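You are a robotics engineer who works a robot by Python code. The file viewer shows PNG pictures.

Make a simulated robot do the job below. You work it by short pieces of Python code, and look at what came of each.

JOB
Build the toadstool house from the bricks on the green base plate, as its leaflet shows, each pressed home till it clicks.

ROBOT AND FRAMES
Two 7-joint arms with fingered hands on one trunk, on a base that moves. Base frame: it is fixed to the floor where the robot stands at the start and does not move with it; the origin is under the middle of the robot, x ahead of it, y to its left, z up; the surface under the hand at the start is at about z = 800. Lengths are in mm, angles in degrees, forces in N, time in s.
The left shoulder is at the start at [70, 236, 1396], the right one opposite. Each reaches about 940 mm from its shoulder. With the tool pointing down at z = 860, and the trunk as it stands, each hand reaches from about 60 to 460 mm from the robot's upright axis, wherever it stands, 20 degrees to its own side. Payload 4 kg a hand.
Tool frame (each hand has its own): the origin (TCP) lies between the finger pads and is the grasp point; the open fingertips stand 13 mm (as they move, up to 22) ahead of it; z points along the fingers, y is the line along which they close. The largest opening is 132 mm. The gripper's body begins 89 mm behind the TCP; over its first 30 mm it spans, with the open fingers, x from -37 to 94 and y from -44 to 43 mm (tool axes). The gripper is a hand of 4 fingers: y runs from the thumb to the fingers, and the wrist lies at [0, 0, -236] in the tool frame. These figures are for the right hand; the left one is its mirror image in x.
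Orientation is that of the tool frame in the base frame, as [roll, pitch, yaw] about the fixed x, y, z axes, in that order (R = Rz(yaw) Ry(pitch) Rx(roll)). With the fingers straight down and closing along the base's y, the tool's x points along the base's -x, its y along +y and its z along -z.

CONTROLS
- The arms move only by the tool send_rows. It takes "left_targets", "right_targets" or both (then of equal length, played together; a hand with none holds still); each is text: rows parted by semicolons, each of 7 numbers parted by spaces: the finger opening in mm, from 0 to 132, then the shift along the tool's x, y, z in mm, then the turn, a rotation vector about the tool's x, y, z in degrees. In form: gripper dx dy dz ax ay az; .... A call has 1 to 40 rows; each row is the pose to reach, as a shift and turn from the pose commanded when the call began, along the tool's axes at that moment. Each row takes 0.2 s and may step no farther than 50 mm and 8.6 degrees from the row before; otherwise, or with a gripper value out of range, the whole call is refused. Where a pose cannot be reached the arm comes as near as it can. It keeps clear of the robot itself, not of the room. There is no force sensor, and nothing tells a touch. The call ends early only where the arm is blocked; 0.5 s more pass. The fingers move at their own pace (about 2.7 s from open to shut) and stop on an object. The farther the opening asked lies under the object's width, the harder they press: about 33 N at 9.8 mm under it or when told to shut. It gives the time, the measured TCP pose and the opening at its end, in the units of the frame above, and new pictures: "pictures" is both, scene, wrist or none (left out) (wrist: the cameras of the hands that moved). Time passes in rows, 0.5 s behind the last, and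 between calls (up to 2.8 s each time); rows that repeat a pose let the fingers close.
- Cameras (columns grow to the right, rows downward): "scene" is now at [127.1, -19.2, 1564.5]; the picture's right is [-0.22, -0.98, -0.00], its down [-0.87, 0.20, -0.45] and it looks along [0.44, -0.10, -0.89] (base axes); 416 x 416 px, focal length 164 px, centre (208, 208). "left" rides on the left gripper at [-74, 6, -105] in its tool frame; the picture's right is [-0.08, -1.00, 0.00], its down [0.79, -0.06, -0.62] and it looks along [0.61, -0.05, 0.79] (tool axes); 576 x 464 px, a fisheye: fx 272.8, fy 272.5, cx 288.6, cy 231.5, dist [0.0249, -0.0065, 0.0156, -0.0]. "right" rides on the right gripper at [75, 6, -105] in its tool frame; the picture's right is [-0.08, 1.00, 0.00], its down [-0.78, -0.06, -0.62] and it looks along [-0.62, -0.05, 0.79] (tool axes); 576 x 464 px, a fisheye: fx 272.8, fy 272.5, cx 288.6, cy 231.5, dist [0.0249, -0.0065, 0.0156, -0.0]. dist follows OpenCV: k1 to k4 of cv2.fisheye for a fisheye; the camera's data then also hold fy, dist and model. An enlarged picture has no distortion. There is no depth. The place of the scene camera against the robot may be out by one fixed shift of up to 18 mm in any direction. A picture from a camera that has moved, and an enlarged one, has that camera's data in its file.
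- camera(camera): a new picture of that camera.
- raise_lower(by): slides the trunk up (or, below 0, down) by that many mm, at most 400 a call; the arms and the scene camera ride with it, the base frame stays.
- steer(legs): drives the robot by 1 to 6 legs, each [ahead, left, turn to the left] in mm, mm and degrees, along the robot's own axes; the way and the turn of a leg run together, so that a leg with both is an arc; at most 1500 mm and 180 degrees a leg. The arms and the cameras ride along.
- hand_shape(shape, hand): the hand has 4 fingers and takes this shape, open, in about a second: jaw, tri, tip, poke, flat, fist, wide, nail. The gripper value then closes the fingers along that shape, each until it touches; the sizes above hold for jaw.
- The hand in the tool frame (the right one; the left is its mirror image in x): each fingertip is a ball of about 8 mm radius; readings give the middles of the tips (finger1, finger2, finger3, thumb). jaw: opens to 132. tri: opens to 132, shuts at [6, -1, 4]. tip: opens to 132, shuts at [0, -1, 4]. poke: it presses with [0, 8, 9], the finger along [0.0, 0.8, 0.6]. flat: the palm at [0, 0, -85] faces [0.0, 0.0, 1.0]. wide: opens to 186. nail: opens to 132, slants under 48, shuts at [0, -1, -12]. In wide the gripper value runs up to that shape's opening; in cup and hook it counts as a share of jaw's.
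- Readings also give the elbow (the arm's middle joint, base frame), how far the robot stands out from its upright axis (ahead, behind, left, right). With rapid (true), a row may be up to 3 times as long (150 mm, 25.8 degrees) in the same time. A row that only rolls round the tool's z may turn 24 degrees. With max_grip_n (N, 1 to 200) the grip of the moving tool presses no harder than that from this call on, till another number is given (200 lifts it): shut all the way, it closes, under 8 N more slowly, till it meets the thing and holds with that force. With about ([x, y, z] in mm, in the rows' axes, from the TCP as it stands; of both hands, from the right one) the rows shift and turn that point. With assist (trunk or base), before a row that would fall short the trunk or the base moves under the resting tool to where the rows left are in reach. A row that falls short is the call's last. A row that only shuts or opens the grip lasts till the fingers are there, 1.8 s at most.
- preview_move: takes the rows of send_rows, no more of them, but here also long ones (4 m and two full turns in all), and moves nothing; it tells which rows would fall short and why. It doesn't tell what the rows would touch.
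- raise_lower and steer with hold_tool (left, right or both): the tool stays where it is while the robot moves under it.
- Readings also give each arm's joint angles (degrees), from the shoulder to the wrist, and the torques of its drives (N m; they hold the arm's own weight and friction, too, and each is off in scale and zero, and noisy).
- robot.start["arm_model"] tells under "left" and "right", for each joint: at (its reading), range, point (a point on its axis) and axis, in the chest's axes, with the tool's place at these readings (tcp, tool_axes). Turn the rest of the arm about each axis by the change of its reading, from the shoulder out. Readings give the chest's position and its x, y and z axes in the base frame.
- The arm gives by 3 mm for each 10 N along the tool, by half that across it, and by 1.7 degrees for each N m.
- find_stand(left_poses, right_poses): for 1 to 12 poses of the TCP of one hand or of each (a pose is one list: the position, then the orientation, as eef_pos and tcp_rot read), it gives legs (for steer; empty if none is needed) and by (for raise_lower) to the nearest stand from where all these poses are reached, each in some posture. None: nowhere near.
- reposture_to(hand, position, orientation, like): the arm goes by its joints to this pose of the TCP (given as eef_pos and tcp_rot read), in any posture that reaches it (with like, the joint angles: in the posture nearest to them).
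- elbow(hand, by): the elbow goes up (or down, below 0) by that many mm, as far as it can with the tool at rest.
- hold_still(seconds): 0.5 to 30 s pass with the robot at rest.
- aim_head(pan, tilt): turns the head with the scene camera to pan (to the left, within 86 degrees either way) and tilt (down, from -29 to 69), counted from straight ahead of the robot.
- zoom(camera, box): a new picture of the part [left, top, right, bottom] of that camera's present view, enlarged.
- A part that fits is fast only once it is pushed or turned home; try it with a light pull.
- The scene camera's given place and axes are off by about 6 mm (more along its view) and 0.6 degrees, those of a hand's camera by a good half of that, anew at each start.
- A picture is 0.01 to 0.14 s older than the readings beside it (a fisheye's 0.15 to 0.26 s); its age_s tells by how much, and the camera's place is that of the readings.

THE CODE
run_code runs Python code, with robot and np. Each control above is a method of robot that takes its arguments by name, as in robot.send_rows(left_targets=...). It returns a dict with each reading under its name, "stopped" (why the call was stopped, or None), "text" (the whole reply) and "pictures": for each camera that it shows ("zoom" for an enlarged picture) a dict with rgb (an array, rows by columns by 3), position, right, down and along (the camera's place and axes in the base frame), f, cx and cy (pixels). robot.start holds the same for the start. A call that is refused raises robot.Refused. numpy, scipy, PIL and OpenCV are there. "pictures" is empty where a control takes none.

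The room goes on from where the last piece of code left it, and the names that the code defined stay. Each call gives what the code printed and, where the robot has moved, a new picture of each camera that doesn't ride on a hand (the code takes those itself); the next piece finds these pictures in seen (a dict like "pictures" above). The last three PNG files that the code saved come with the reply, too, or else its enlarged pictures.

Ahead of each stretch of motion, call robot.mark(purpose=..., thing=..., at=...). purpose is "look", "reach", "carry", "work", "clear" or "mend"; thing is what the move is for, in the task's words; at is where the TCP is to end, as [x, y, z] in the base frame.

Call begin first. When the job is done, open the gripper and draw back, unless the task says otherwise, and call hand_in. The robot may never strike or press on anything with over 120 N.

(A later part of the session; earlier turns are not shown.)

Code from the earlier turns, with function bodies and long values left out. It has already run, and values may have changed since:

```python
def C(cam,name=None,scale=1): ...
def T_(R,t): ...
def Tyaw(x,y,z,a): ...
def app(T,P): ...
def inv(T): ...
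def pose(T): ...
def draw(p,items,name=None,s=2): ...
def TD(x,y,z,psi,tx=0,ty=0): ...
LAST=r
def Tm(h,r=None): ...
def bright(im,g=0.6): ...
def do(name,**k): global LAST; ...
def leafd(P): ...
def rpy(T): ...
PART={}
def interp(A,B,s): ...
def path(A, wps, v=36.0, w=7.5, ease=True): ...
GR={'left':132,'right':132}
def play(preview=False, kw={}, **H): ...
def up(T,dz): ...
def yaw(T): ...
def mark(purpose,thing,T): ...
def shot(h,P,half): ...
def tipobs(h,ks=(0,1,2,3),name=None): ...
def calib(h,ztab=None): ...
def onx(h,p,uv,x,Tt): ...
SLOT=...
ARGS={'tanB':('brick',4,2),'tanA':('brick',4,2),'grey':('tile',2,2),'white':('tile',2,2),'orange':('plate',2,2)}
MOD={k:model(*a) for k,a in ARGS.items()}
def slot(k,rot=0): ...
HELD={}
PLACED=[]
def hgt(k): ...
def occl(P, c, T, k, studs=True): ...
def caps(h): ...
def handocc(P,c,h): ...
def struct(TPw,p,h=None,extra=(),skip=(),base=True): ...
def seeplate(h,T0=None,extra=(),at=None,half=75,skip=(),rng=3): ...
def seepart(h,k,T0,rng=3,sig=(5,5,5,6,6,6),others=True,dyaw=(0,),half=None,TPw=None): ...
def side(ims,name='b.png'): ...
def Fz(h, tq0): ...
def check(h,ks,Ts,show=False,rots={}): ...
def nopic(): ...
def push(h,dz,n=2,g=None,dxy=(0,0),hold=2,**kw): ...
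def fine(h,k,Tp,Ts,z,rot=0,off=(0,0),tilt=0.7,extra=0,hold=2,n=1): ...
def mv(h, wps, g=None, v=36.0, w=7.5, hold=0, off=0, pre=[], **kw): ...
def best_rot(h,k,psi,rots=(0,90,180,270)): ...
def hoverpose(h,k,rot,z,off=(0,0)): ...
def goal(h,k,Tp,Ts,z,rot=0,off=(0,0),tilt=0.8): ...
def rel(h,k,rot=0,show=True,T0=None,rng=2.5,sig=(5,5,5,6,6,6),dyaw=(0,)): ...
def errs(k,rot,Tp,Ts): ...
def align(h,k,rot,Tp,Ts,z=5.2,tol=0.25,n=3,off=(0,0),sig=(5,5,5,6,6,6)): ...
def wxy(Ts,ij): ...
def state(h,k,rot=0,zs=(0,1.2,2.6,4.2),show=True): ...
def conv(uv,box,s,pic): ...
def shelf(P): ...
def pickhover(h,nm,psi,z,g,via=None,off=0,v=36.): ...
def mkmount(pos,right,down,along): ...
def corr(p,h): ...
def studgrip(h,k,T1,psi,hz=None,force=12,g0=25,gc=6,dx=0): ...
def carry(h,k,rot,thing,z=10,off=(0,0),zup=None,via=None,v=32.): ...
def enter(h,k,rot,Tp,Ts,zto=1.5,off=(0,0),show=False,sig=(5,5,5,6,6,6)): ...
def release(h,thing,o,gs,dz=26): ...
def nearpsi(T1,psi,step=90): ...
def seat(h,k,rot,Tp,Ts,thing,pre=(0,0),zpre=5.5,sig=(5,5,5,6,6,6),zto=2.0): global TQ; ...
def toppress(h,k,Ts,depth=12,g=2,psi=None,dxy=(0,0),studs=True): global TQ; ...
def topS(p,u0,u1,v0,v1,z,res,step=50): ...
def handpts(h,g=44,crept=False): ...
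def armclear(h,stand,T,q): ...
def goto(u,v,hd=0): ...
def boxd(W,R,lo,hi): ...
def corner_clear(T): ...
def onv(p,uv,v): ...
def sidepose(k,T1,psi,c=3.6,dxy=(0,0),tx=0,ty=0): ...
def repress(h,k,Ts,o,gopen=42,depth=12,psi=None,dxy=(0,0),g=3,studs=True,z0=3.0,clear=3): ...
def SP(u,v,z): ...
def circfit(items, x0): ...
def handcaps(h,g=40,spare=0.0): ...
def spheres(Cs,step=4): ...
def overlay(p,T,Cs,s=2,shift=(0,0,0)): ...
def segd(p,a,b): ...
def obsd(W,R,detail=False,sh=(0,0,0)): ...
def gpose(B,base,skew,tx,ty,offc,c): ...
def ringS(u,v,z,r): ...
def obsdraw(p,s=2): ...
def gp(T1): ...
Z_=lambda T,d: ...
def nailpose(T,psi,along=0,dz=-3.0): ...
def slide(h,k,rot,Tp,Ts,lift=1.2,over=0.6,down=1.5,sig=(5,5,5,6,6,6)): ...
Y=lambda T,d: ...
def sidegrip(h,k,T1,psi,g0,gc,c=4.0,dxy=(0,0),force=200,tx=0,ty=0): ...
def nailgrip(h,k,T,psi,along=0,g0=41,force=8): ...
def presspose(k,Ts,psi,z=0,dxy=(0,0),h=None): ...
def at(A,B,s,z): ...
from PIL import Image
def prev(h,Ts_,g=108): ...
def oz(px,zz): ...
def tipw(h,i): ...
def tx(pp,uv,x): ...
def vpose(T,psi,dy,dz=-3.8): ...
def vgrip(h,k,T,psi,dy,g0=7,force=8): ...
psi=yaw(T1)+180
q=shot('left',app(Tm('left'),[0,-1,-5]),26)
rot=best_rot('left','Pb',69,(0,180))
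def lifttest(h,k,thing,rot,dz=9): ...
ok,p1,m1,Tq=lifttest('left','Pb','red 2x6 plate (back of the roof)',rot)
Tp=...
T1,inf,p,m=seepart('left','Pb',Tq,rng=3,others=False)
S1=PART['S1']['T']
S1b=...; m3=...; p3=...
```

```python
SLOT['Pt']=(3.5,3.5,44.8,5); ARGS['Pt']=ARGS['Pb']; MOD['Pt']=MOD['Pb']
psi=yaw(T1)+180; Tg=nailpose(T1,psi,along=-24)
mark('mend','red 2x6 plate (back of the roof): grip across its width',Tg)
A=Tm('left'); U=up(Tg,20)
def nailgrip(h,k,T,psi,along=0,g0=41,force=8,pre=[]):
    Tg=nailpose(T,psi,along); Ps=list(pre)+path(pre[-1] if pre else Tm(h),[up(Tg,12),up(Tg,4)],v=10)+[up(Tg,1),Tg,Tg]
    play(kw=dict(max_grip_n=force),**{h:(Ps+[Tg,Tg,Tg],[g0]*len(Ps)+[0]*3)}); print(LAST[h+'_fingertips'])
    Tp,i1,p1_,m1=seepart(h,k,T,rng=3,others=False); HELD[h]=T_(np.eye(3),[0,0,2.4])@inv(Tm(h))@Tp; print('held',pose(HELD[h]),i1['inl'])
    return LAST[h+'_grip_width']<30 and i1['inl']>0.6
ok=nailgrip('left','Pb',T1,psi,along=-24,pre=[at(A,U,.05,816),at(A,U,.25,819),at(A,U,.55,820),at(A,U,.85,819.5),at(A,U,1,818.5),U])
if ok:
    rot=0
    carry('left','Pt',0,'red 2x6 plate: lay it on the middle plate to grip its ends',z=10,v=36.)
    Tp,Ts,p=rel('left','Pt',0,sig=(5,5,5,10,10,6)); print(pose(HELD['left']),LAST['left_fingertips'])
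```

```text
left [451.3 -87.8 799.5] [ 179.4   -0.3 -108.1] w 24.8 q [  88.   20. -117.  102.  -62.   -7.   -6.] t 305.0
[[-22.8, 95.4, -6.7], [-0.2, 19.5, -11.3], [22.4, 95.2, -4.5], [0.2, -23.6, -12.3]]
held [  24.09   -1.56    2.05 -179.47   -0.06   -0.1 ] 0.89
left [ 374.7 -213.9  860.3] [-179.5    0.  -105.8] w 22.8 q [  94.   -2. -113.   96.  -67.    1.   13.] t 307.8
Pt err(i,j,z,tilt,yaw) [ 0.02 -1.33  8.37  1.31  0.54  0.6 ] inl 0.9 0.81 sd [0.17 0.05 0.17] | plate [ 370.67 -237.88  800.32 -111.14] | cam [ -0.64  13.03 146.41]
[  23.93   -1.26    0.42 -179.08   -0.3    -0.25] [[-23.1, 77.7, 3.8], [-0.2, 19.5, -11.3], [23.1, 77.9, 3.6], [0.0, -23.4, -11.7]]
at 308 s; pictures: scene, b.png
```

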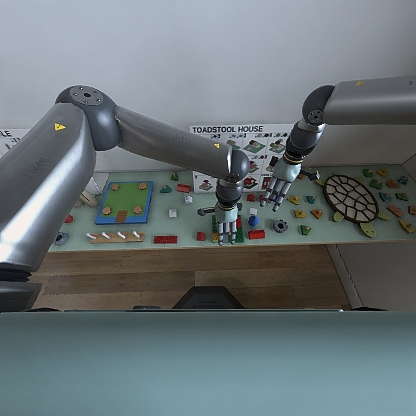

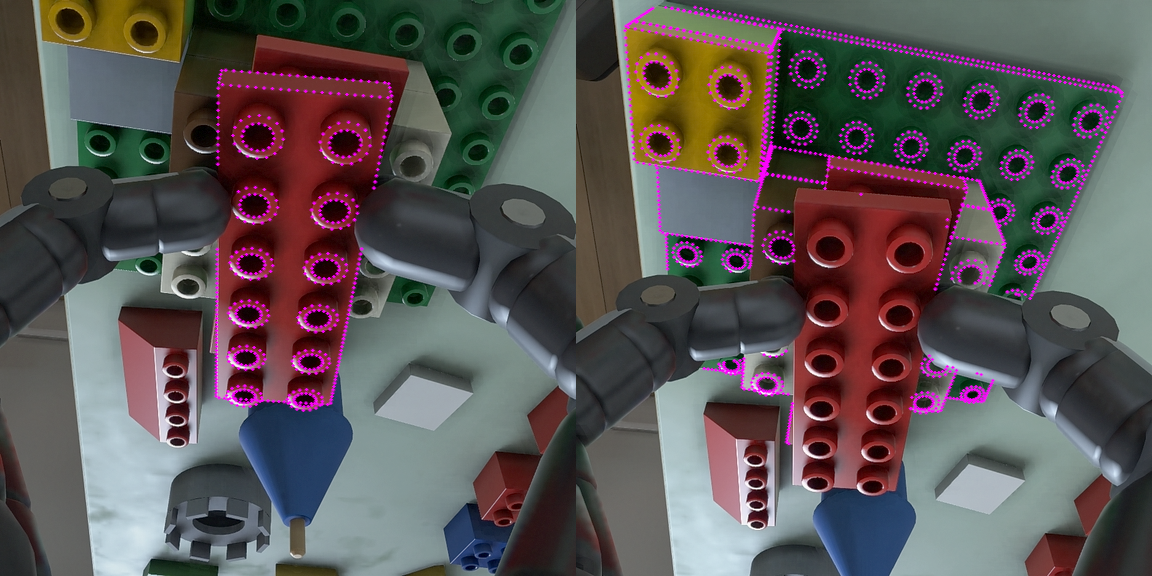

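```python
def laydown(h,k,Tp,Ts,dy,psi_end,thing):
    G=goal(h,'Pt',Tp,Ts,3.7,0); A=Tm(h)
    Ps=[up(G,3),up(G,1),G,G,G,G,G]; gs=[0,0,0,0,44,44,44]
    Tl=up(Ts@slot('Pt'),4.3); Tg=sidepose(k,Tl,psi_end,c=3.4,dxy=(0,dy)); Th=up(Tg,27)
    P2_=[up(G,3),up(G,10),up(G,20)]; Q=path(P2_[-1],[at(G,Th,.12,Th[2,3]+1),Th],v=30,w=8.2)
    Ps+=P2_+Q+[Th]; gs+=[44]*3+[44,48]+[108]*(len(Q)-1)
    mark('carry',thing,G); play(**{h:(Ps[:7],gs[:7])})
    d=Tm(h)@inv(G); mark('reach',thing+': grip its ends',Tg); play(kw=dict(max_grip_n=200),**{h:(Ps[7:],gs[7:])})
    T1,inf,p,m=seepart(h,k,Tl,rng=4,others=False,dyaw=(-3,0,3)); Ts2,i2,p2,m2=seeplate(h,extra=[(k,T1)],at=[0,0,25])
    print('lies',errs('Pt',0,T1,Ts2),inf['inl'],i2['inl'],LAST[h+'_fingertips'])
    side([draw(p,[(m,T1)],s=1),draw(p2,[(m2,Ts2)],s=1)]); return T1,Ts2
T1,Ts=laydown('left','Pb',Tp,Ts,-8,yaw(Ts)+5+90,'red 2x6 plate (back of the roof)')
```

```text
left [ 378.1 -214.4  855.4] [ 179.5   -0.3 -106.3] w 42.0 q [  94.   -1. -113.   95.  -66.    2.   11.] t 310.4
left [ 362.3 -236.7  891.3] [180.   -0.1 163.9] w 106.3 q [ 107.   -9. -121.   97.  -54.   13.  -69.] t 314.0
lies [ 0.52  0.48  3.9  -0.51  0.2  -0.06] 0.95 0.78 [[-23.0, 102.7, -12.7], [-0.5, 62.1, 5.2], [22.8, 103.1, -11.3], [-0.1, -62.8, 3.1]]
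at 314 s; pictures: scene, b.png
```

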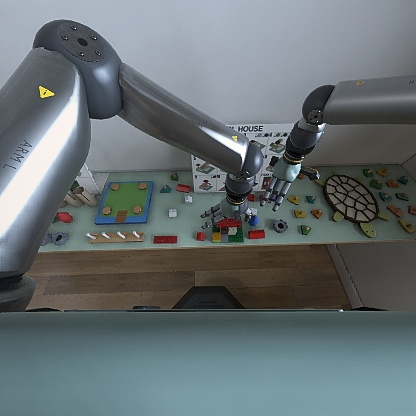

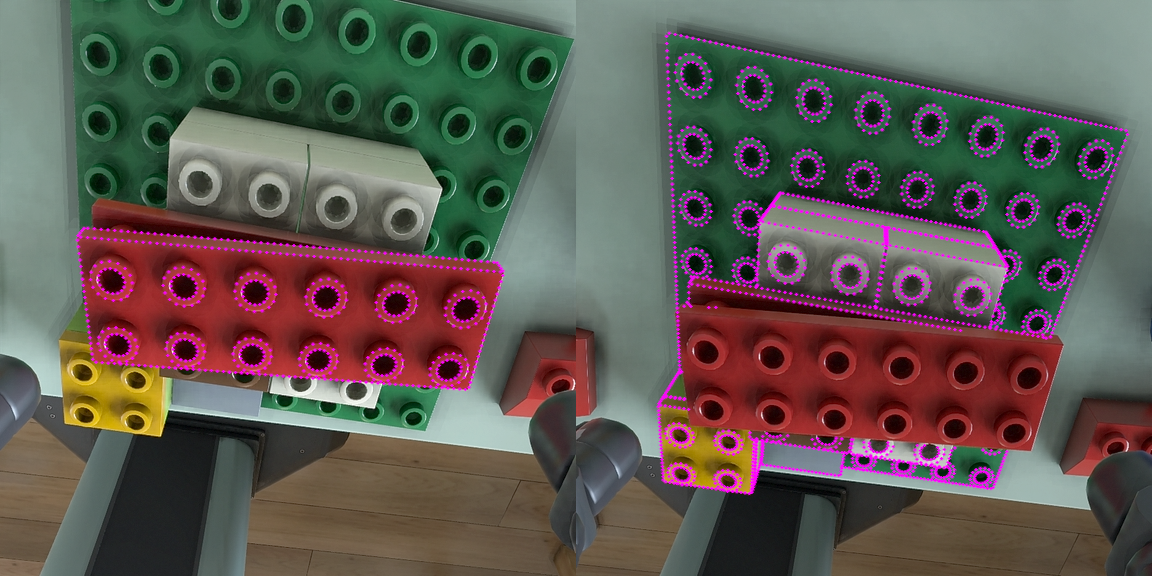

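```python
TP=Ts; psi=yaw(T1)+90
inl=sidegrip('left','Pb',T1,psi,108,80,c=3.4,dxy=(0,-8),force=25)
rot=0
ok,p1,m1,Tq=lifttest('left','Pb','red 2x6 plate (back of the roof)',rot,dz=5)
if ok:
    Th=hoverpose('left','Pb',rot,7.5,(0,2.0)); A=Tm('left')
    mv('left',[at(A,Th,.9,A[2,3]),at(A,Th,1,A[2,3]-3),Th],v=12,w=3,hold=2)
    Tp,Ts,p=rel('left','Pb',rot,sig=(5,5,5,12,6,6)); print(pose(HELD['left']),LAST['left_fingertips'])
else: side([draw(p1,[(m1,Tq)],s=1)])
```

```text
left [ 366.2 -234.6  863.7] [180.    0.  163.6] w 86.2 q [ 104.  -10. -124.   95.  -53.   11.  -70.] t 316.6
held [ -6.6   -1.72   8.22 178.99  -0.38 -90.29] 0.91 [[-23.1, 89.8, -2.2], [-0.1, 51.5, 4.9], [23.3, 90.2, -2.0], [0.0, -54.8, 4.3]]
left [ 363.6 -235.2  868.8] [179.9   0.  163.6] w 93.7 q [ 105.  -10. -123.   96.  -53.   11.  -70.] t 317.9
held [ -6.59  -1.34   7.67 178.92   0.25 -90.35] 0.93 [[-23.0, 78.7, 2.8], [-0.1, 51.5, 4.9], [22.5, 80.5, 3.6], [0.0, -54.8, 4.3]] d [-0.39 -0.02  0.55 -0.07 -0.63  0.05]
left [ 398.1 -245.1  860.6] [-180.     1.3  158.7] w 93.4 q [ 102.   -9. -124.   89.  -54.   11.  -81.] t 319.4
Pb err(i,j,z,tilt,yaw) [0.97 3.   8.3  0.06 0.04 0.09] inl 0.92 0.82 sd [0.04 0.09 0.11] | plate [ 371.4  -235.55  800.02 -111.04] | cam [  1.98 -15.38 133.45]
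[ -6.56  -1.4    7.67 178.68   0.19 -90.35] [[-23.0, 76.0, 4.2], [-0.1, 51.5, 4.9], [22.9, 78.7, 2.4], [0.0, -54.8, 4.3]]
at 319 s; pictures: scene, b.png
```

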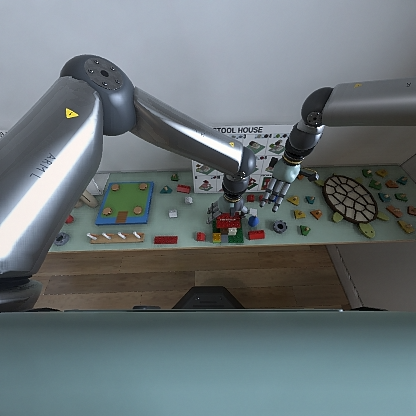

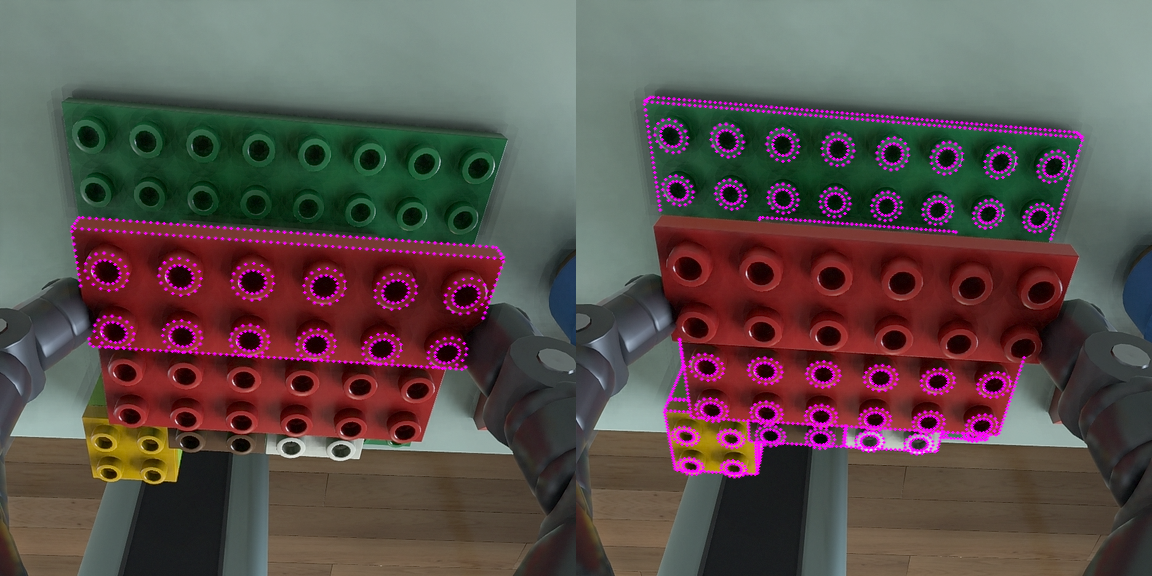

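```python
Tp,Ts,ok=seat('left','Pb',rot,Tp,Ts,'red 2x6 plate (back of the roof)',pre=(0,0.6),zpre=5.6,sig=(5,5,5,8,6,6))
print(ok,LAST['left_fingertips'])
if not ok and errs('Pb',rot,Tp,Ts)[2]>3.8: Tp,Ts,p=rel('left','Pb',rot)
```

```text
left [ 396.  -243.4  858. ] [-180.     1.3  158.7] w 93.4 q [ 102.   -9. -124.   90.  -54.   10.  -80.] t 320.1
Pb err(i,j,z,tilt,yaw) [-0.5   1.14  5.45  0.05 -0.    0.15] inl 0.92 0.83 sd [0.04 0.09 0.11] | plate [ 370.49 -235.83  800.29 -111.09] | cam [  1.99 -15.38 133.46]
left [ 394.7 -243.   855.4] [180.    1.2 158.2] w 93.4 q [ 102.  -10. -124.   90.  -54.   10.  -81.] t 321.2
Pb err(i,j,z,tilt,yaw) [ 0.03 -0.23  3.13 -0.92  0.08 -0.13] inl 0.93 0.82 sd [0.04 0.08 0.11] | plate [ 370.56 -235.32  800.09 -111.29] | cam [  1.95 -15.29 133.44]
[ 1.1 -1.9 -3.3]
True [[-23.0, 76.0, 4.2], [-0.1, 51.5, 4.9], [22.9, 78.7, 2.4], [0.0, -54.8, 4.3]]
at 321 s; pictures: scene, z.png
```

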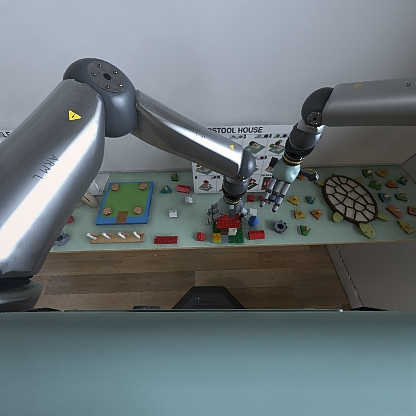

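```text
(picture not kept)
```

```python
mark('work','red 2x6 plate (back): press home',up(Tm('left'),-3))
A=Tm('left'); push('left',11,n=4,hold=2,max_grip_n=200)
o=Tm('left')[2,3]-(A[2,3]-12); print('F',Fz('left',TQ),'o',o,LAST['left_fingertips'])
T,Ts=state('left','Pb',rot); print(pose(inv(Tm('left'))@T))
```

```text
left [ 394.8 -244.3  850. ] [180.    1.3 158.1] w 91.7 q [ 101.  -10. -125.   89.  -54.   10.  -81.] t 322.5
F [  1.9  -3.1 -17.5] o 6.600000000000023 [[-23.0, 76.0, 4.2], [-0.1, 51.5, 4.9], [22.9, 77.7, 4.0], [0.0, -54.8, 4.3]]
Pb state(i,j,z,tilt,yaw) [ 0.03 -0.12 -0.15 -0.78  0.11 -0.11] inl 0.93 0.8 sd [0.1  0.23 0.19]
[ -6.49  -0.79   5.59 177.7    0.09 -90.39]
at 323 s; pictures: scene, b.png
```

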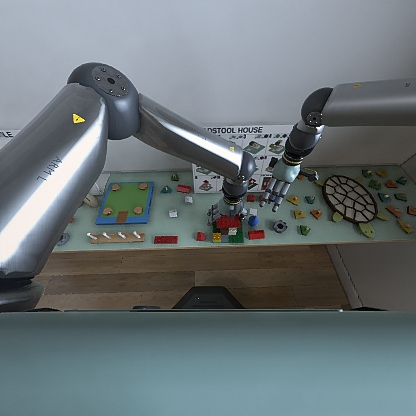

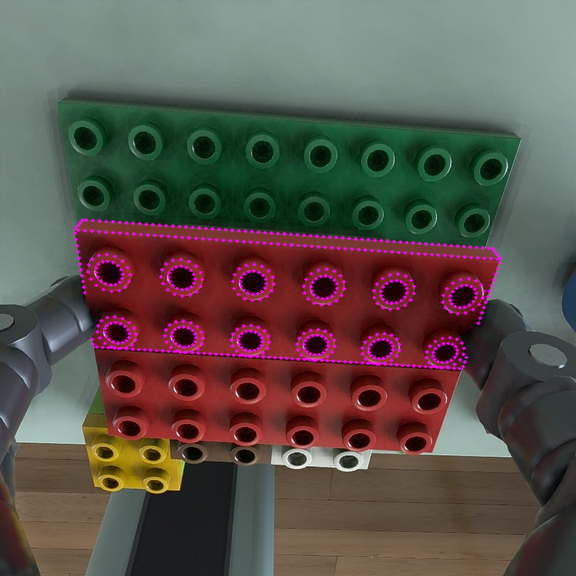

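```python
A=Tm('left'); mark('clear','red 2x6 plate (back of the roof)',up(A,30))
Ps=[up(A,-o*.5),up(A,-1),up(A,-1),up(A,0),up(A,8),up(A,20),up(A,30),up(A,30)]
play(left=([up(T_x,o) for T_x in Ps],[80,80,108,108,108,108,108,108]))
PLACED.append('Pb'); Ts,i2,p2,m2=seeplate('left',at=[0,0,25]); TP=Ts; check('left',['Pb','Pm'],Ts,show=True)
T,Ts=state('left','Pb',0,show=False); e=errs('Pb',0,T,Ts)
if abs(e[2])<0.4 and abs(e[3])<1.0:
    T0=PART['P2']['T']; psi=yaw(T0)+180; Tg=nailpose(T0,psi); Th=up(Tg,32); A=Tm('left')
    mark('reach','red 2x6 plate (front of the roof)',Tg)
    mv('left',[at(A,Th,.1,889),at(A,Th,.8,878),Th],g=[108,108,100,90,80,70,60,50,41],w=8.2,hold=2)
    T1,inf,p,m=seepart('left','Pf',T0,rng=4,others=False); print(pose(T1),inf['inl']); side([draw(p,[(m,T1)],s=1)])
```

```text
left [ 394.6 -243.2  881.8] [180.    1.2 158.2] w 108.9 q [ 104.   -8. -122.   92.  -56.   12.  -80.] t 325.1
  check Pb dz 0.05 tilt -0.4 -0.0 inl 0.95 n 623 sd 0.08
  check Pm dz 0.16 tilt -0.4 -0.0 inl 0.83 n 554 sd 0.06
Pb state(i,j,z,tilt,yaw) [-0.02 -0.11 -0.03 -0.62  0.13 -0.11] inl 0.95 0.83 sd [0.12 0.25 0.22]
left [417.2  21.6 827.3] [ 180.     0.1 -110.6] w 40.6 q [  96.   34. -127.  124.  -59.  -13.   -5.] t 329.3
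[ 418.99   21.71  799.45    0.22   -0.13 -110.67] 0.93
at 329 s; pictures: scene, c.png, z.png, b.png
```

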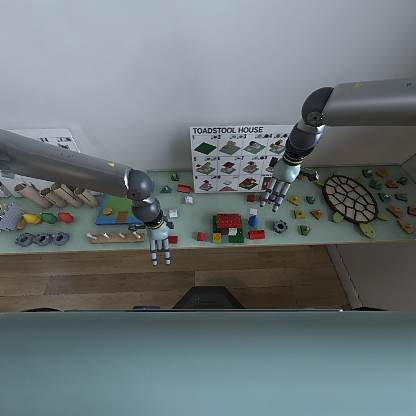

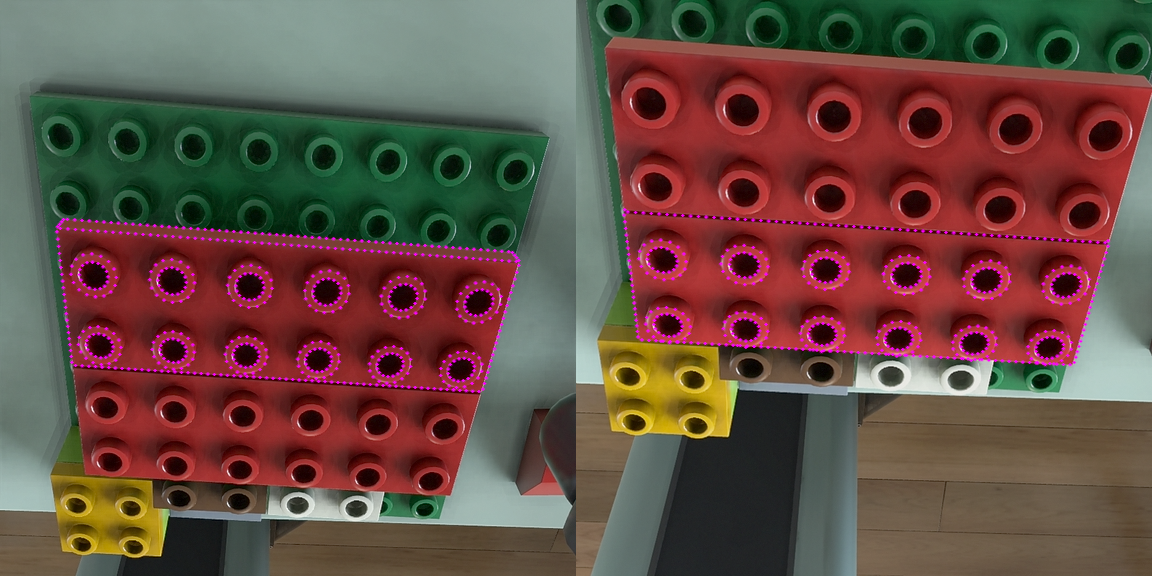

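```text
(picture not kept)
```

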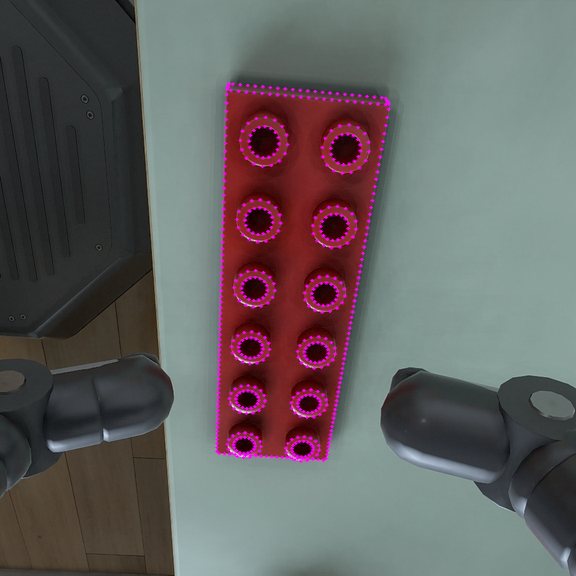

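```python
PART['P2']['T']=T1; psi=yaw(T1)+180
ok=nailgrip('left','Pf',T1,psi)
if ok:
    carry('left','Pt',0,'red 2x6 plate: lay it on the middle plate to grip its ends',z=10,v=38.)
    Tp,Ts,p=rel('left','Pt',0,sig=(5,5,5,10,10,6)); print(pose(HELD['left']),LAST['left_fingertips'])
    e=errs('Pt',0,Tp,Ts)
    if max(abs(e[:2]))<3 and abs(e[2]-10)<3 and max(abs(e[3:]))<3:
        T1,Ts=laydown('left','Pf',Tp,Ts,8,yaw(Ts)+5+90,'red 2x6 plate (front of the roof)')
```

```text
left [421.   22.1 798.5] [ 179.8   -0.5 -110.7] w 25.7 q [  90.   36. -125.  120.  -58.  -16.   -9.] t 332.4
[[-22.8, 94.0, -5.5], [-0.3, 18.6, -10.7], [23.6, 92.9, -4.6], [-0.4, -23.6, -11.9]]
held [   0.34   -1.65   -0.32 -179.66   -0.29   -0.03] 0.91
left [ 371.5 -233.9  860.5] [ 179.5   -0.5 -106.5] w 23.5 q [  93.   -4. -112.   92.  -67.    2.   10.] t 336.1
Pt err(i,j,z,tilt,yaw) [-2.28  0.18  8.71 -0.05 -0.48  0.07] inl 0.94 0.83 sd [0.11 0.05 0.14] | plate [ 371.83 -236.64  800.59 -111.27] | cam [  1.38  -5.39 131.5 ]
[   0.15   -1.35   -0.   -179.47    0.1    -0.3 ] [[-23.1, 77.4, 4.0], [-0.3, 18.6, -10.7], [22.4, 79.2, 4.3], [-0.8, -23.5, -12.1]]
left [ 368.8 -235.7  855.8] [ 179.6    0.1 -106.5] w 42.5 q [  92.   -5. -112.   90.  -68.    2.   10.] t 339.2
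left [ 380.5 -239.9  888.6] [179.7  -0.1 164.1] w 108.2 q [ 107.   -9. -122.   94.  -54.   14.  -71.] t 342.8
lies [-0.42 -1.44  4.05 -0.13  0.17  0.01] 0.9 0.83 [[-23.2, 101.9, -12.0], [-0.1, 61.9, 5.4], [23.7, 100.9, -11.0], [0.6, -64.0, 4.3]]
at 343 s; pictures: scene, b.png
```

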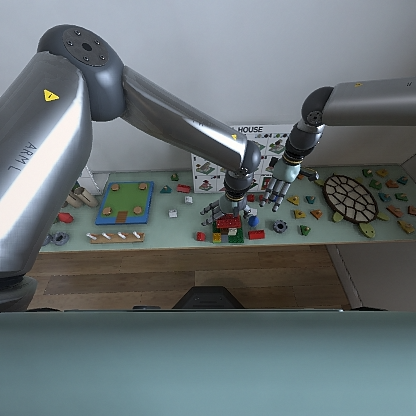

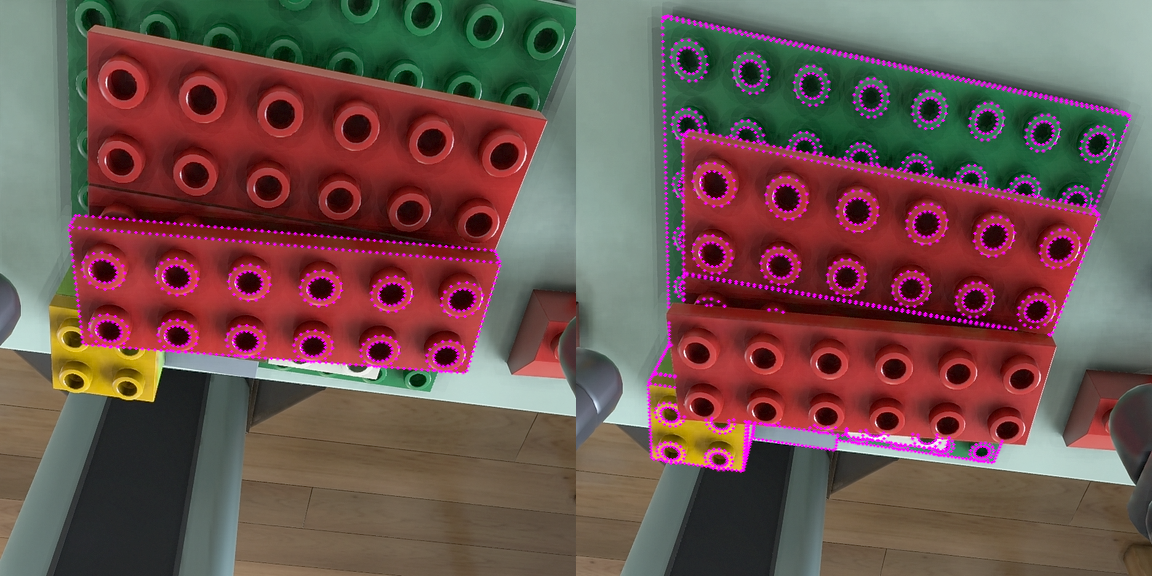

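```python
TP=Ts; psi=yaw(T1)+90
inl=sidegrip('left','Pf',T1,psi,108,80,c=3.2,dxy=(0,8),force=25)
rot=0
ok,p1,m1,Tq=lifttest('left','Pf','red 2x6 plate (front of the roof)',rot,dz=5)
if ok:
    Th=hoverpose('left','Pf',rot,8,(0,-2.2)); A=Tm('left')
    mv('left',[at(A,Th,.9,A[2,3]),at(A,Th,1,A[2,3]-3),Th],v=12,w=3,hold=2)
    Tp,Ts,p=rel('left','Pf',rot,sig=(5,5,5,12,6,6)); print(pose(HELD['left']),LAST['left_fingertips'])
else: side([draw(p1,[(m1,Tq)],s=1)])
```

```text
left [ 377.6 -236.3  863.1] [-179.7   -0.2  163.7] w 85.2 q [ 104.   -9. -124.   94.  -52.   11.  -72.] t 345.4
held [  6.83  -2.36   8.22 179.23  -0.64 -90.2 ] 0.89 [[-22.5, 91.3, -2.3], [-0.2, 50.3, 4.8], [23.1, 87.0, -1.1], [0.0, -55.8, 3.9]]
left [ 376.3 -236.2  868.5] [-179.7   -0.2  163.7] w 93.1 q [ 104.   -9. -124.   94.  -53.   12.  -72.] t 346.4
held [  6.87  -1.95   7.43 179.27   0.15 -90.18] 0.88 [[-23.1, 78.4, 3.3], [-0.2, 50.3, 4.8], [22.6, 78.7, 3.9], [0.0, -55.8, 3.9]] d [-0.41 -0.05  0.79  0.03 -0.79 -0.03]
left [ 348.1 -225.2  861.1] [-179.9    0.6  157.9] w 92.9 q [ 104.  -10. -124.   99.  -52.    8.  -73.] t 347.9
Pf err(i,j,z,tilt,yaw) [ 0.25 -0.25  7.04  0.07 -0.14 -0.4 ] inl 0.91 0.86 sd [0.04 0.1  0.12] | plate [ 370.97 -236.1   801.54 -111.38] | cam [  1.42  -4.71 141.6 ]
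[  6.87  -1.93   7.54 179.28   0.26 -90.32] [[-23.1, 78.4, 3.3], [-0.2, 50.3, 4.8], [22.6, 78.7, 3.9], [0.0, -55.8, 3.9]]
at 348 s; pictures: scene, b.png
```

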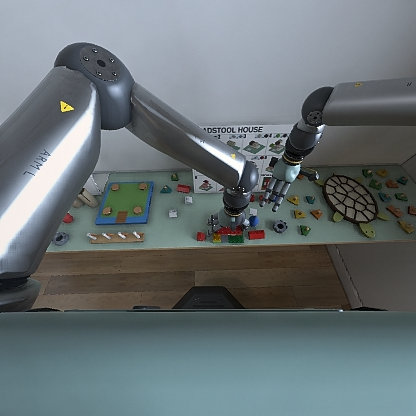

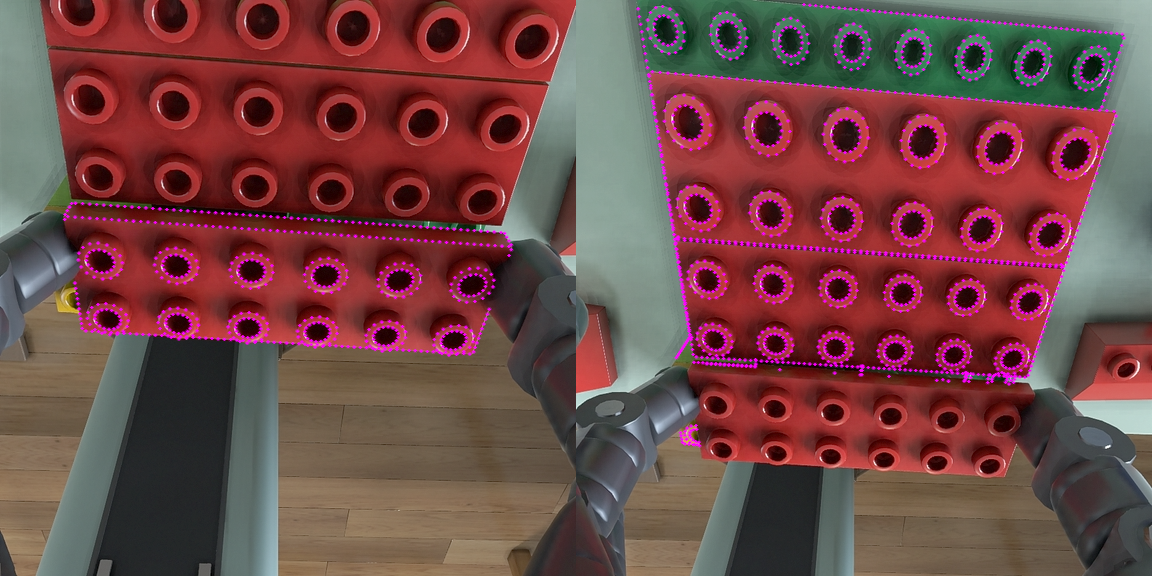

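```python
Tp,Ts,ok=seat('left','Pf',rot,Tp,Ts,'red 2x6 plate (front of the roof)',pre=(0,-0.6),zpre=5.6,sig=(5,5,5,8,6,6))
print(ok)
if ok:
    mark('work','red 2x6 plate (front): press home',up(Tm('left'),-3))
    A=Tm('left'); push('left',11.5,n=4,hold=2,max_grip_n=200)
    o=Tm('left')[2,3]-(A[2,3]-12.5); print('F',Fz('left',TQ),'o',o,LAST['left_fingertips'])
    T,Ts=state('left','Pf',rot); print(pose(inv(Tm('left'))@T))
else: Tp,Ts,p=rel('left','Pf',rot)
```

```text
left [ 346.2 -222.6  857. ] [-179.9    0.5  158.5] w 92.9 q [ 104.  -10. -124.   99.  -52.    8.  -72.] t 348.6
Pf err(i,j,z,tilt,yaw) [-0.82 -1.24  5.32  0.02 -0.15  0.12] inl 0.9 0.85 sd [0.04 0.11 0.12] | plate [ 369.53 -234.84  799.12 -111.32] | cam [  1.42  -4.71 141.62]
left [ 347.3 -224.7  856.6] [-179.9    0.5  158.5] w 92.9 q [ 104.  -10. -124.   99.  -52.    8.  -72.] t 349.7
Pf err(i,j,z,tilt,yaw) [ 0.07 -0.27  2.99  0.52 -0.15  0.14] inl 0.87 0.87 sd [0.04 0.11 0.12] | plate [ 370.05 -235.68  801.18 -111.3 ] | cam [  1.38  -4.6  141.55]
[ 2.1 -2.4 -4.6]
True
left [ 347.7 -225.7  849.3] [179.9   0.6 158.5] w 91.3 q [ 101.  -10. -123.   97.  -55.    6.  -74.] t 351.0
F [  0.   -2.1 -17.5] o 5.199999999999932 [[-23.1, 78.4, 3.3], [-0.4, 51.1, 5.2], [22.6, 78.7, 3.9], [-0.3, -55.2, 3.2]]
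Pf state(i,j,z,tilt,yaw) [ 0.06 -0.05 -0.23  0.04 -0.08  0.05] inl 0.86 0.89 sd [0.1  0.23 0.17]
[  6.79  -0.97   5.09 179.15   0.02 -90.26]
at 351 s; pictures: scene, z.png, b.png
```

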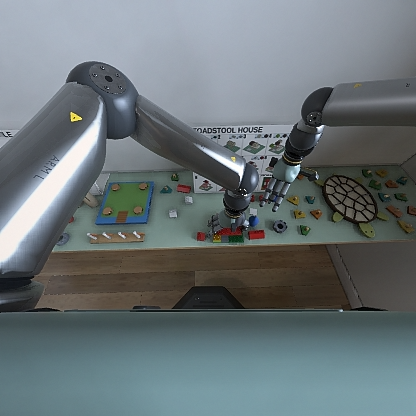

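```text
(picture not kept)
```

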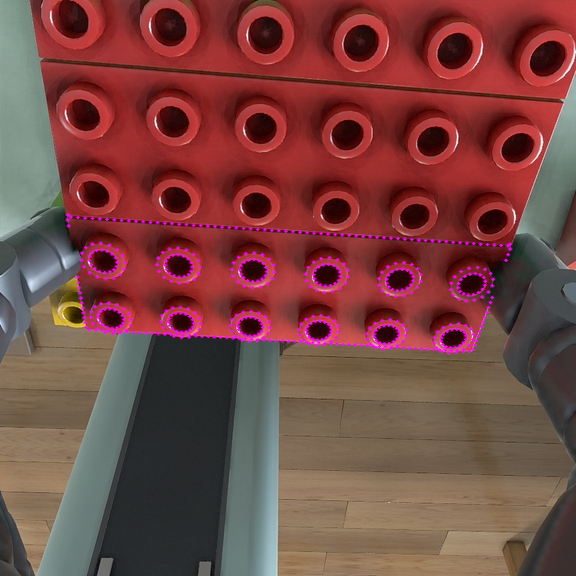

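```python
PLACED.append('Pf'); TP=Ts; O_PRESS=o+0.8
print(robot.start['arm_model']['left']['range'], robot.start['arm_model']['right']['range'])
for nm in PART: print(nm,pose(PART[nm]['T'])[[0,1,2,5]],{k_:v for k_,v in PART[nm].items() if k_!='T' and not isinstance(v,(dict,np.ndarray))})
m=MOD['Wl']; P=m['P']; print(np.unique(P[(m['ty']==0)|(m['ty']==3)][:,1:].round(1),axis=0)[[0,1,2,-3,-2,-1]], P[P[:,2]>19.1][:,1].min(), P[(abs(P[:,2]-19.2)<.01)][:,1].min())
```

```text
[[-66.0, 170.0], [-23.0, 147.0], [-147.0, 147.0], [2.0, 144.0], [-84.0, 84.0], [-115.0, 115.0], [-172.0, 172.0]] [[-66.0, 170.0], [-23.0, 147.0], [-147.0, 147.0], [2.0, 144.0], [-84.0, 84.0], [-115.0, 115.0], [-172.0, 172.0]]
tanB [ 481.02    2.98  800.4  -102.21] {'args': ('brick', 4, 2)}
tanA [ 485.   -154.28  800.4   -97.75] {'args': ('brick', 4, 2)}
tan1 [606.99  -3.17 800.4  -50.49] {'args': ('brick', 2, 2)}
W1 [ 527.8  -38.7  800.4 -105.6] {'args': ('slope', 2, 2)}
W2 [ 571.  -128.   800.4  -15.9] {'args': ('slope', 2, 2)}
R1 [ 644.11 -124.59  800.4  -124.18] {'args': ('slope', 4, 2)}
P1 [ 444.39 -111.54  800.61 -107.95] {'args': ('plate', 6, 2)}
P2 [ 418.99   21.71  799.45 -110.67] {'args': ('plate', 6, 2)}
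S1 [ 375.77 -117.5   800.4   -26.42] {'args': ('slope', 2, 2)}
orange [ 481.23 -230.44  800.4  -116.47] {'args': ('plate', 2, 2)}
grey [ 506.87 -323.23  800.4  -106.58] {'args': ('tile', 2, 2)}
white [ 403.08 -382.06  800.4  -125.86] {'args': ('tile', 2, 2)}
S2 [ 472.36 -405.24  800.4   147.76] {'args': ('slope', 2, 2)}
red [ 445.12 -459.27  800.4  -111.84] {'args': ('brick', 2, 2)}
lime [ 364.17 -483.45  800.4  -147.2 ] {'args': ('brick', 2, 2)}
blue [ 428.23 -510.15  800.4  -116.53] {'args': ('brick', 2, 2)}
R2 [ 297.86 -336.37  800.4  -106.3 ] {'args': ('slope', 4, 2)}
br1 [ 597.09  345.4   800.3  -124.17] {'args': ('brick', 2, 2)}
br2 [ 747.41  473.65  800.3  -100.13] {'args': ('brick', 2, 2)}
P3 [ 577.87    1.78  800.13 -113.43] {'args': ('plate', 6, 2)}
br1b [606.99 359.26 800.3  -34.5 ] {'args': ('brick', 2, 2)}
br2b [755.93 485.29 800.3   -8.75] {'args': ('brick', 2, 2)}
tan2 [  211.62 -1168.49   800.3   -150.11] {'args': ('brick', 2, 2)}
[[-15.8   0.6]
 [-15.8   0.9]
 [-15.8   2.8]
 [ 15.8  16.8]
 [ 15.8  18.4]
 [ 15.8  19.2]] 0.0 0.0
at 351 s; pictures: none, as the robot has not moved
```

```python
LOOSE=['W1','W2','R1','R2','S1','S2','red','white','blue']
def partd(W,R,T,args):
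    kind,a,b=args; L=app(inv(T),W); hx,hy=8*a,8*b; H={'slope':19.2,'brick':19.2,'plate':6.4,'tile':6.4}[kind]
    d=boxd(L,R,np.array([-hx,-hy,0]),np.array([hx,hy,H]))
    if kind=='slope':
        n=np.array([0,-(19.2-7.4),16.]); n/=np.linalg.norm(n); d=np.maximum(d,(L-[0,0,19.2])@n-R)
    if kind!='tile':
        for i in range(a):
            for j in range(b):
                if kind=='slope' and j==0: continue
                c=np.array([(i-(a-1)/2)*16,(j-(b-1)/2)*16]); r=np.maximum(np.linalg.norm(L[:,:2]-c,axis=1)-4.6,0); dz=np.maximum(np.maximum(L[:,2]-H-4.4,H-L[:,2]),0)
                d=np.minimum(d,np.hypot(r,dz)-R)
    return d.min()
def clear(h,T,g,skip=(),spares=(0,.5,1),lim=14,placed=None,Cs=None):
    out={}
    for sp in spares:
        P,R=spheres(Cs or handcaps(h,g,sp),3); W=app(T,P)
        c={n:partd(W,R,PART[n]['T'],PART[n]['args']) for n in LOOSE if n not in skip}
        c.update({'@'+k:partd(W,R,TP@slot(k),ARGS[k]) for k in (PLACED if placed is None else placed) if k not in skip})
        c['@base']=partd(W,R,TP,('plate',8,8))
        along=(W[:,:2]-[613,-167])@np.array([-0.36,-0.933]); c['leaf']=np.min(np.hypot(np.maximum(leafd(W),0),np.maximum(-along,0))-R)
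        rr=np.linalg.norm(W[:,:2]-[362,-352],axis=1); zz=W[:,2]
        zs=np.linspace(800,878,40); rs=np.interp(zs,[800,825,868,878],[21,21,3,3]); c['cone']=np.min(np.hypot(np.maximum(rr[:,None]-rs,0),zz[:,None]-zs).min(1)-R)
        c['ring']=np.min(np.hypot(np.maximum(np.linalg.norm(W[:,:2]-[295,-452],axis=1)-27,0),np.maximum(zz-830,0))-R)
        c['teal']=np.min(np.hypot(np.maximum(np.linalg.norm(W[:,:2]-[675,-40],axis=1)-30,0),np.maximum(zz-822,0))-R)
        for n,v in c.items(): out[n]=min(out.get(n,99),v)
    return {n:round(float(v),1) for n,v in out.items() if v<lim}
for nm,k,h,dps in [('W1','Wl','left',(90,-90)),('W2','Wr','left',(90,-90)),('S1','Sr','left',(90,-90)),('R1','Rb','left',(90,-90)),('R2','Rf','right',(90,-90)),('S2','Sl','right',(90,-90)),('red','red','right',(0,90,180,270))]:
    T=PART[nm]['T']
    for dp in dps:
        ps=(yaw(T)+dp+111)%360-111; g=16*ARGS[k][1]+10
        Tg=sidepose(k,T,ps,c=4,dxy=(0,2 if nm!='red' else 0))
        print(nm,round(ps),clear(h,Tg,g,skip=(nm,)), prev('left',[up(Tm('left'),40),TD(*interp(Tm('left'),Tg,.5)[:2,3],890,(ps-21)/2),up(Tg,50),Tg])[:90] if h=='left' else '')
```

```text
W1 -16 {} every row is in reach
W1 164 {} left hand would fall short: row 3, 4 (row 3: joint 3, 7 at its end (1 is at the shoulder);
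W2 74 {'R1': 5.6} every row is in reach
W2 -106 {'R1': -8.0, 'leaf': -3.3} left hand would fall short: row 3, 4 (row 3: joint 3, 7 at its end (1 is at the shoulder);
S1 64 {} every row is in reach
S1 244 {} every row is in reach
R1 -34 {'leaf': -6.7, 'teal': -8.0} every row is in reach
R1 146 {'leaf': -10.5, 'teal': 4.1} every row is in reach
R2 -16 {'@tanB': 6.5, '@tan1': -8.0, '@br1': 10.0, '@br2': 8.6, '@tanA': -8.0, '@Pm': -9.5, '@Pf': -8.6, '@base': -2.4} 
R2 164 {'@Pm': 13.0, '@Pf': 3.8, '@base': 4.8, 'ring': -8.0} 
S2 238 {'leaf': -9.5} 
S2 58 {'white': 1.2, 'leaf': -0.9, 'cone': -3.7} 
red 248 {'leaf': -9.5} 
red -22 {'S2': 2.1, 'blue': -5.0} 
red 68 {'white': 13.1, 'leaf': 3.7, 'ring': 12.9} 
red 158 {'S2': 1.8, 'blue': -3.9, 'leaf': -5.5}
at 351 s; pictures: scene
```

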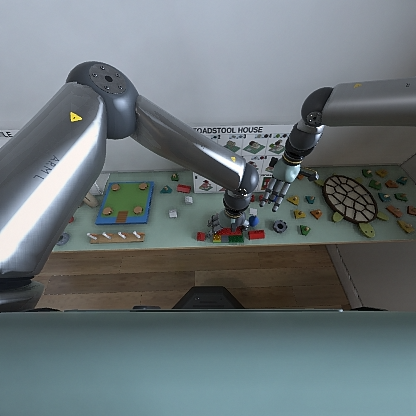

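```python
A=Tm('left'); o=O_PRESS; mark('clear','red 2x6 plate (front of the roof)',up(A,30))
play(left=([up(A,o*.5),up(A,o-1)],80))
do('hand_shape',shape='tip',hand='left'); GR['left']=132; TIPZ=13
T,Ts=state('left','Pf',0,show=False); e=errs('Pf',0,T,Ts); TP=Ts
if abs(e[2])<0.45 and abs(e[3])<1.0:
    T0=PART['W2']['T']; psi=yaw(T0)+90; Tg=sidepose('Wr',T0,psi,c=3.8,dxy=(0,2)); Th=up(Tg,36); A=Tm('left')
    mark('reach','white slope (right of the roof)',Tg)
    mv('left',[up(A,32),at(A,Th,.12,892),at(A,Th,.85,888),Th],g=[132,132,132,120,105,90,75,60,42],w=8.2,hold=2,pre=[up(A,3),up(A,12)])
    T1,inf,p,m=seepart('left','Wr',T0,rng=4,others=False); print(pose(T1),inf['inl'],inf['sd'])
    R1b,i3,p3,m3=seepart('left','Rb',PART['R1']['T'],rng=4,others=False); print(pose(R1b),i3['inl'])
    side([draw(p,[(m,T1)],s=1),draw(p3,[(m3,R1b)],s=1)]); Image.fromarray(bright(C('left')['rgb'],.75)).resize((1152,928)).save('l.png')
```

```text
left [ 347.3 -224.8  851.4] [179.8   0.5 158.5] w 91.2 q [ 101.  -10. -122.   97.  -55.    6.  -74.] t 351.6
Pf state(i,j,z,tilt,yaw) [-0.   -0.04 -0.11 -0.01 -0.02  0.01] inl 0.86 0.84 sd [0.1  0.23 0.16]
left [ 570.9 -126.7  858.7] [-179.8    0.  -105.9] w 43.5 q [  95.   15. -118.   80.  -64.    9.  -18.] t 357.1
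[ 568.43 -128.95  800.43    0.14   -0.1   -15.31] 0.91 [0.11 0.21 0.37 0.25 0.34 0.24]
[ 642.97 -125.51  801.1     0.58    0.39 -123.91] 0.86
at 357 s; pictures: scene, z.png, b.png, l.png
```

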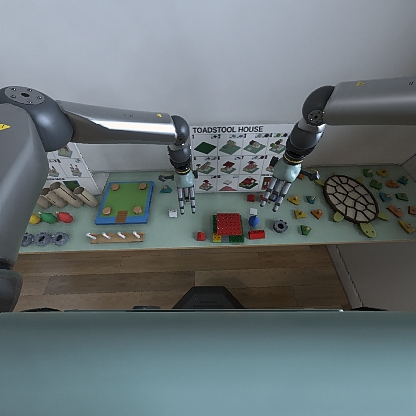

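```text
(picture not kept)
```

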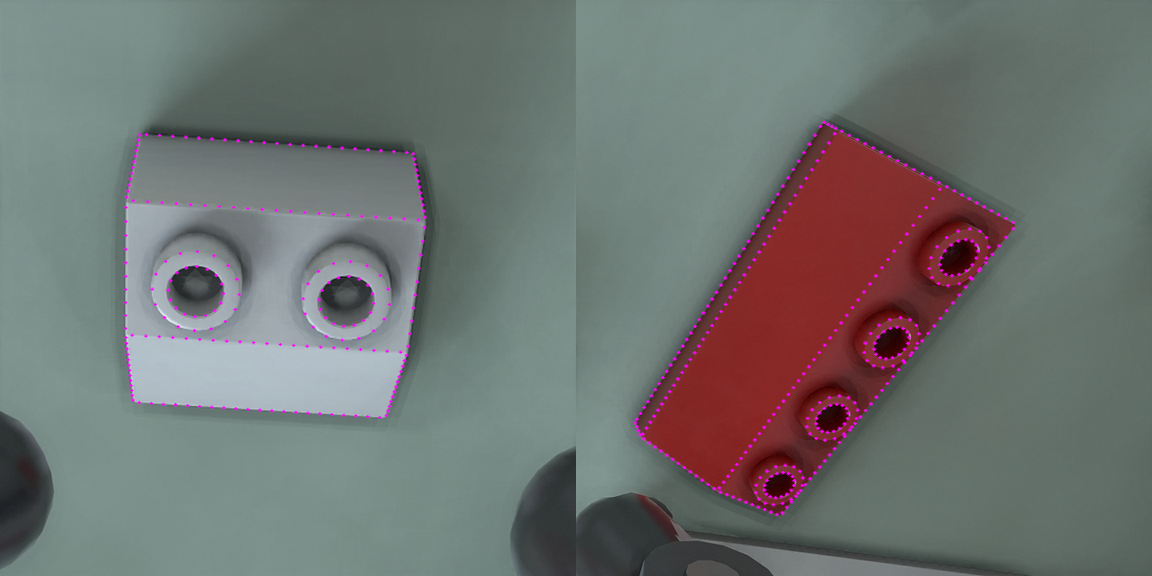

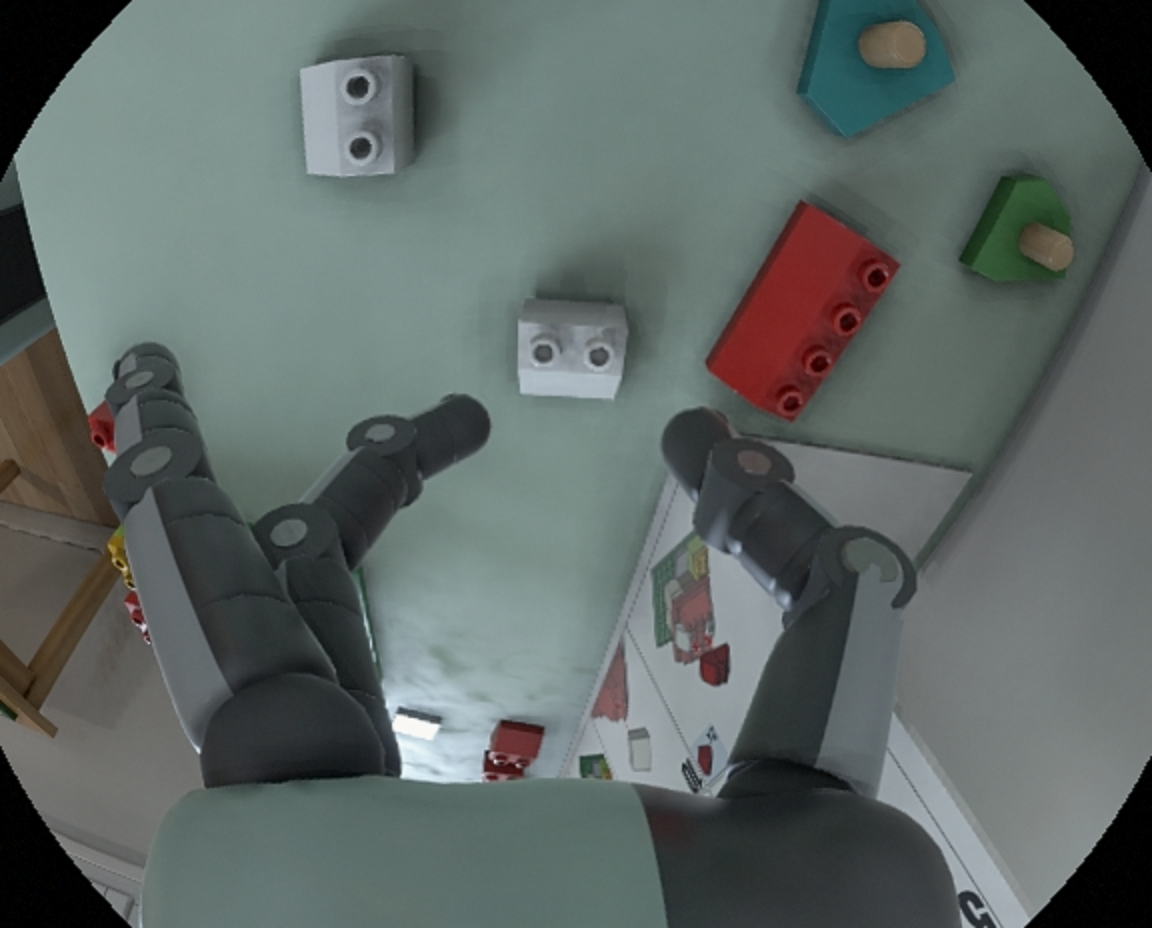

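```python
pR1=corr(C('left'),'left'); zR1=shot('left',[640,-160,805],70); PART['R1']['T']=Tyaw(R1b[0,3]+1.2,R1b[1,3]+.4,800.4,yaw(R1b)); dR1=PART['R1']['T'][:3,3]-R1b[:3,3]
psi=yaw(T1)+90
inl=sidegrip('left','Wr',T1,psi,41,20,c=3.8,dxy=(0,2))
rot=0
if inl>0.6:
    carry('left','Wr',0,'white slope (right of the roof)',z=9,v=36.)
    Tp,Ts,p=rel('left','Wr',0); print(pose(HELD['left']),LAST['left_fingertips'])
```

```text
left [ 569.2 -127.1  819.3] [-180.     0.  -105.5] w 28.8 q [  91.   13. -119.   77.  -62.    7.  -19.] t 359.8
held [  1.69   0.6   18.81 179.68   0.68 -90.07] 0.89 [[-23.2, 87.5, -0.5], [0.5, 20.7, 3.3], [22.9, 86.8, 0.4], [-0.5, -22.0, 1.3]]
left [ 360.5 -264.5  880.7] [ 179.1   -0.2 -111.4] w 28.7 q [  96.   -9. -112.   87.  -67.    8.    7.] t 362.9
Wr err(i,j,z,tilt,yaw) [-3.2  -0.48 10.03 -0.24 -0.44 -0.11] inl 0.86 0.85 sd [0.15 0.24 0.33] | plate [ 370.1  -239.27  800.86 -111.18] | cam [ -0.53 -15.76 146.99]
[  1.65   0.46  18.58 179.66   0.77 -90.11] [[-23.1, 84.6, 2.4], [0.5, 20.7, 3.3], [22.7, 84.4, 1.4], [-0.5, -22.0, 1.3]]
at 363 s; pictures: scene, b.png
```

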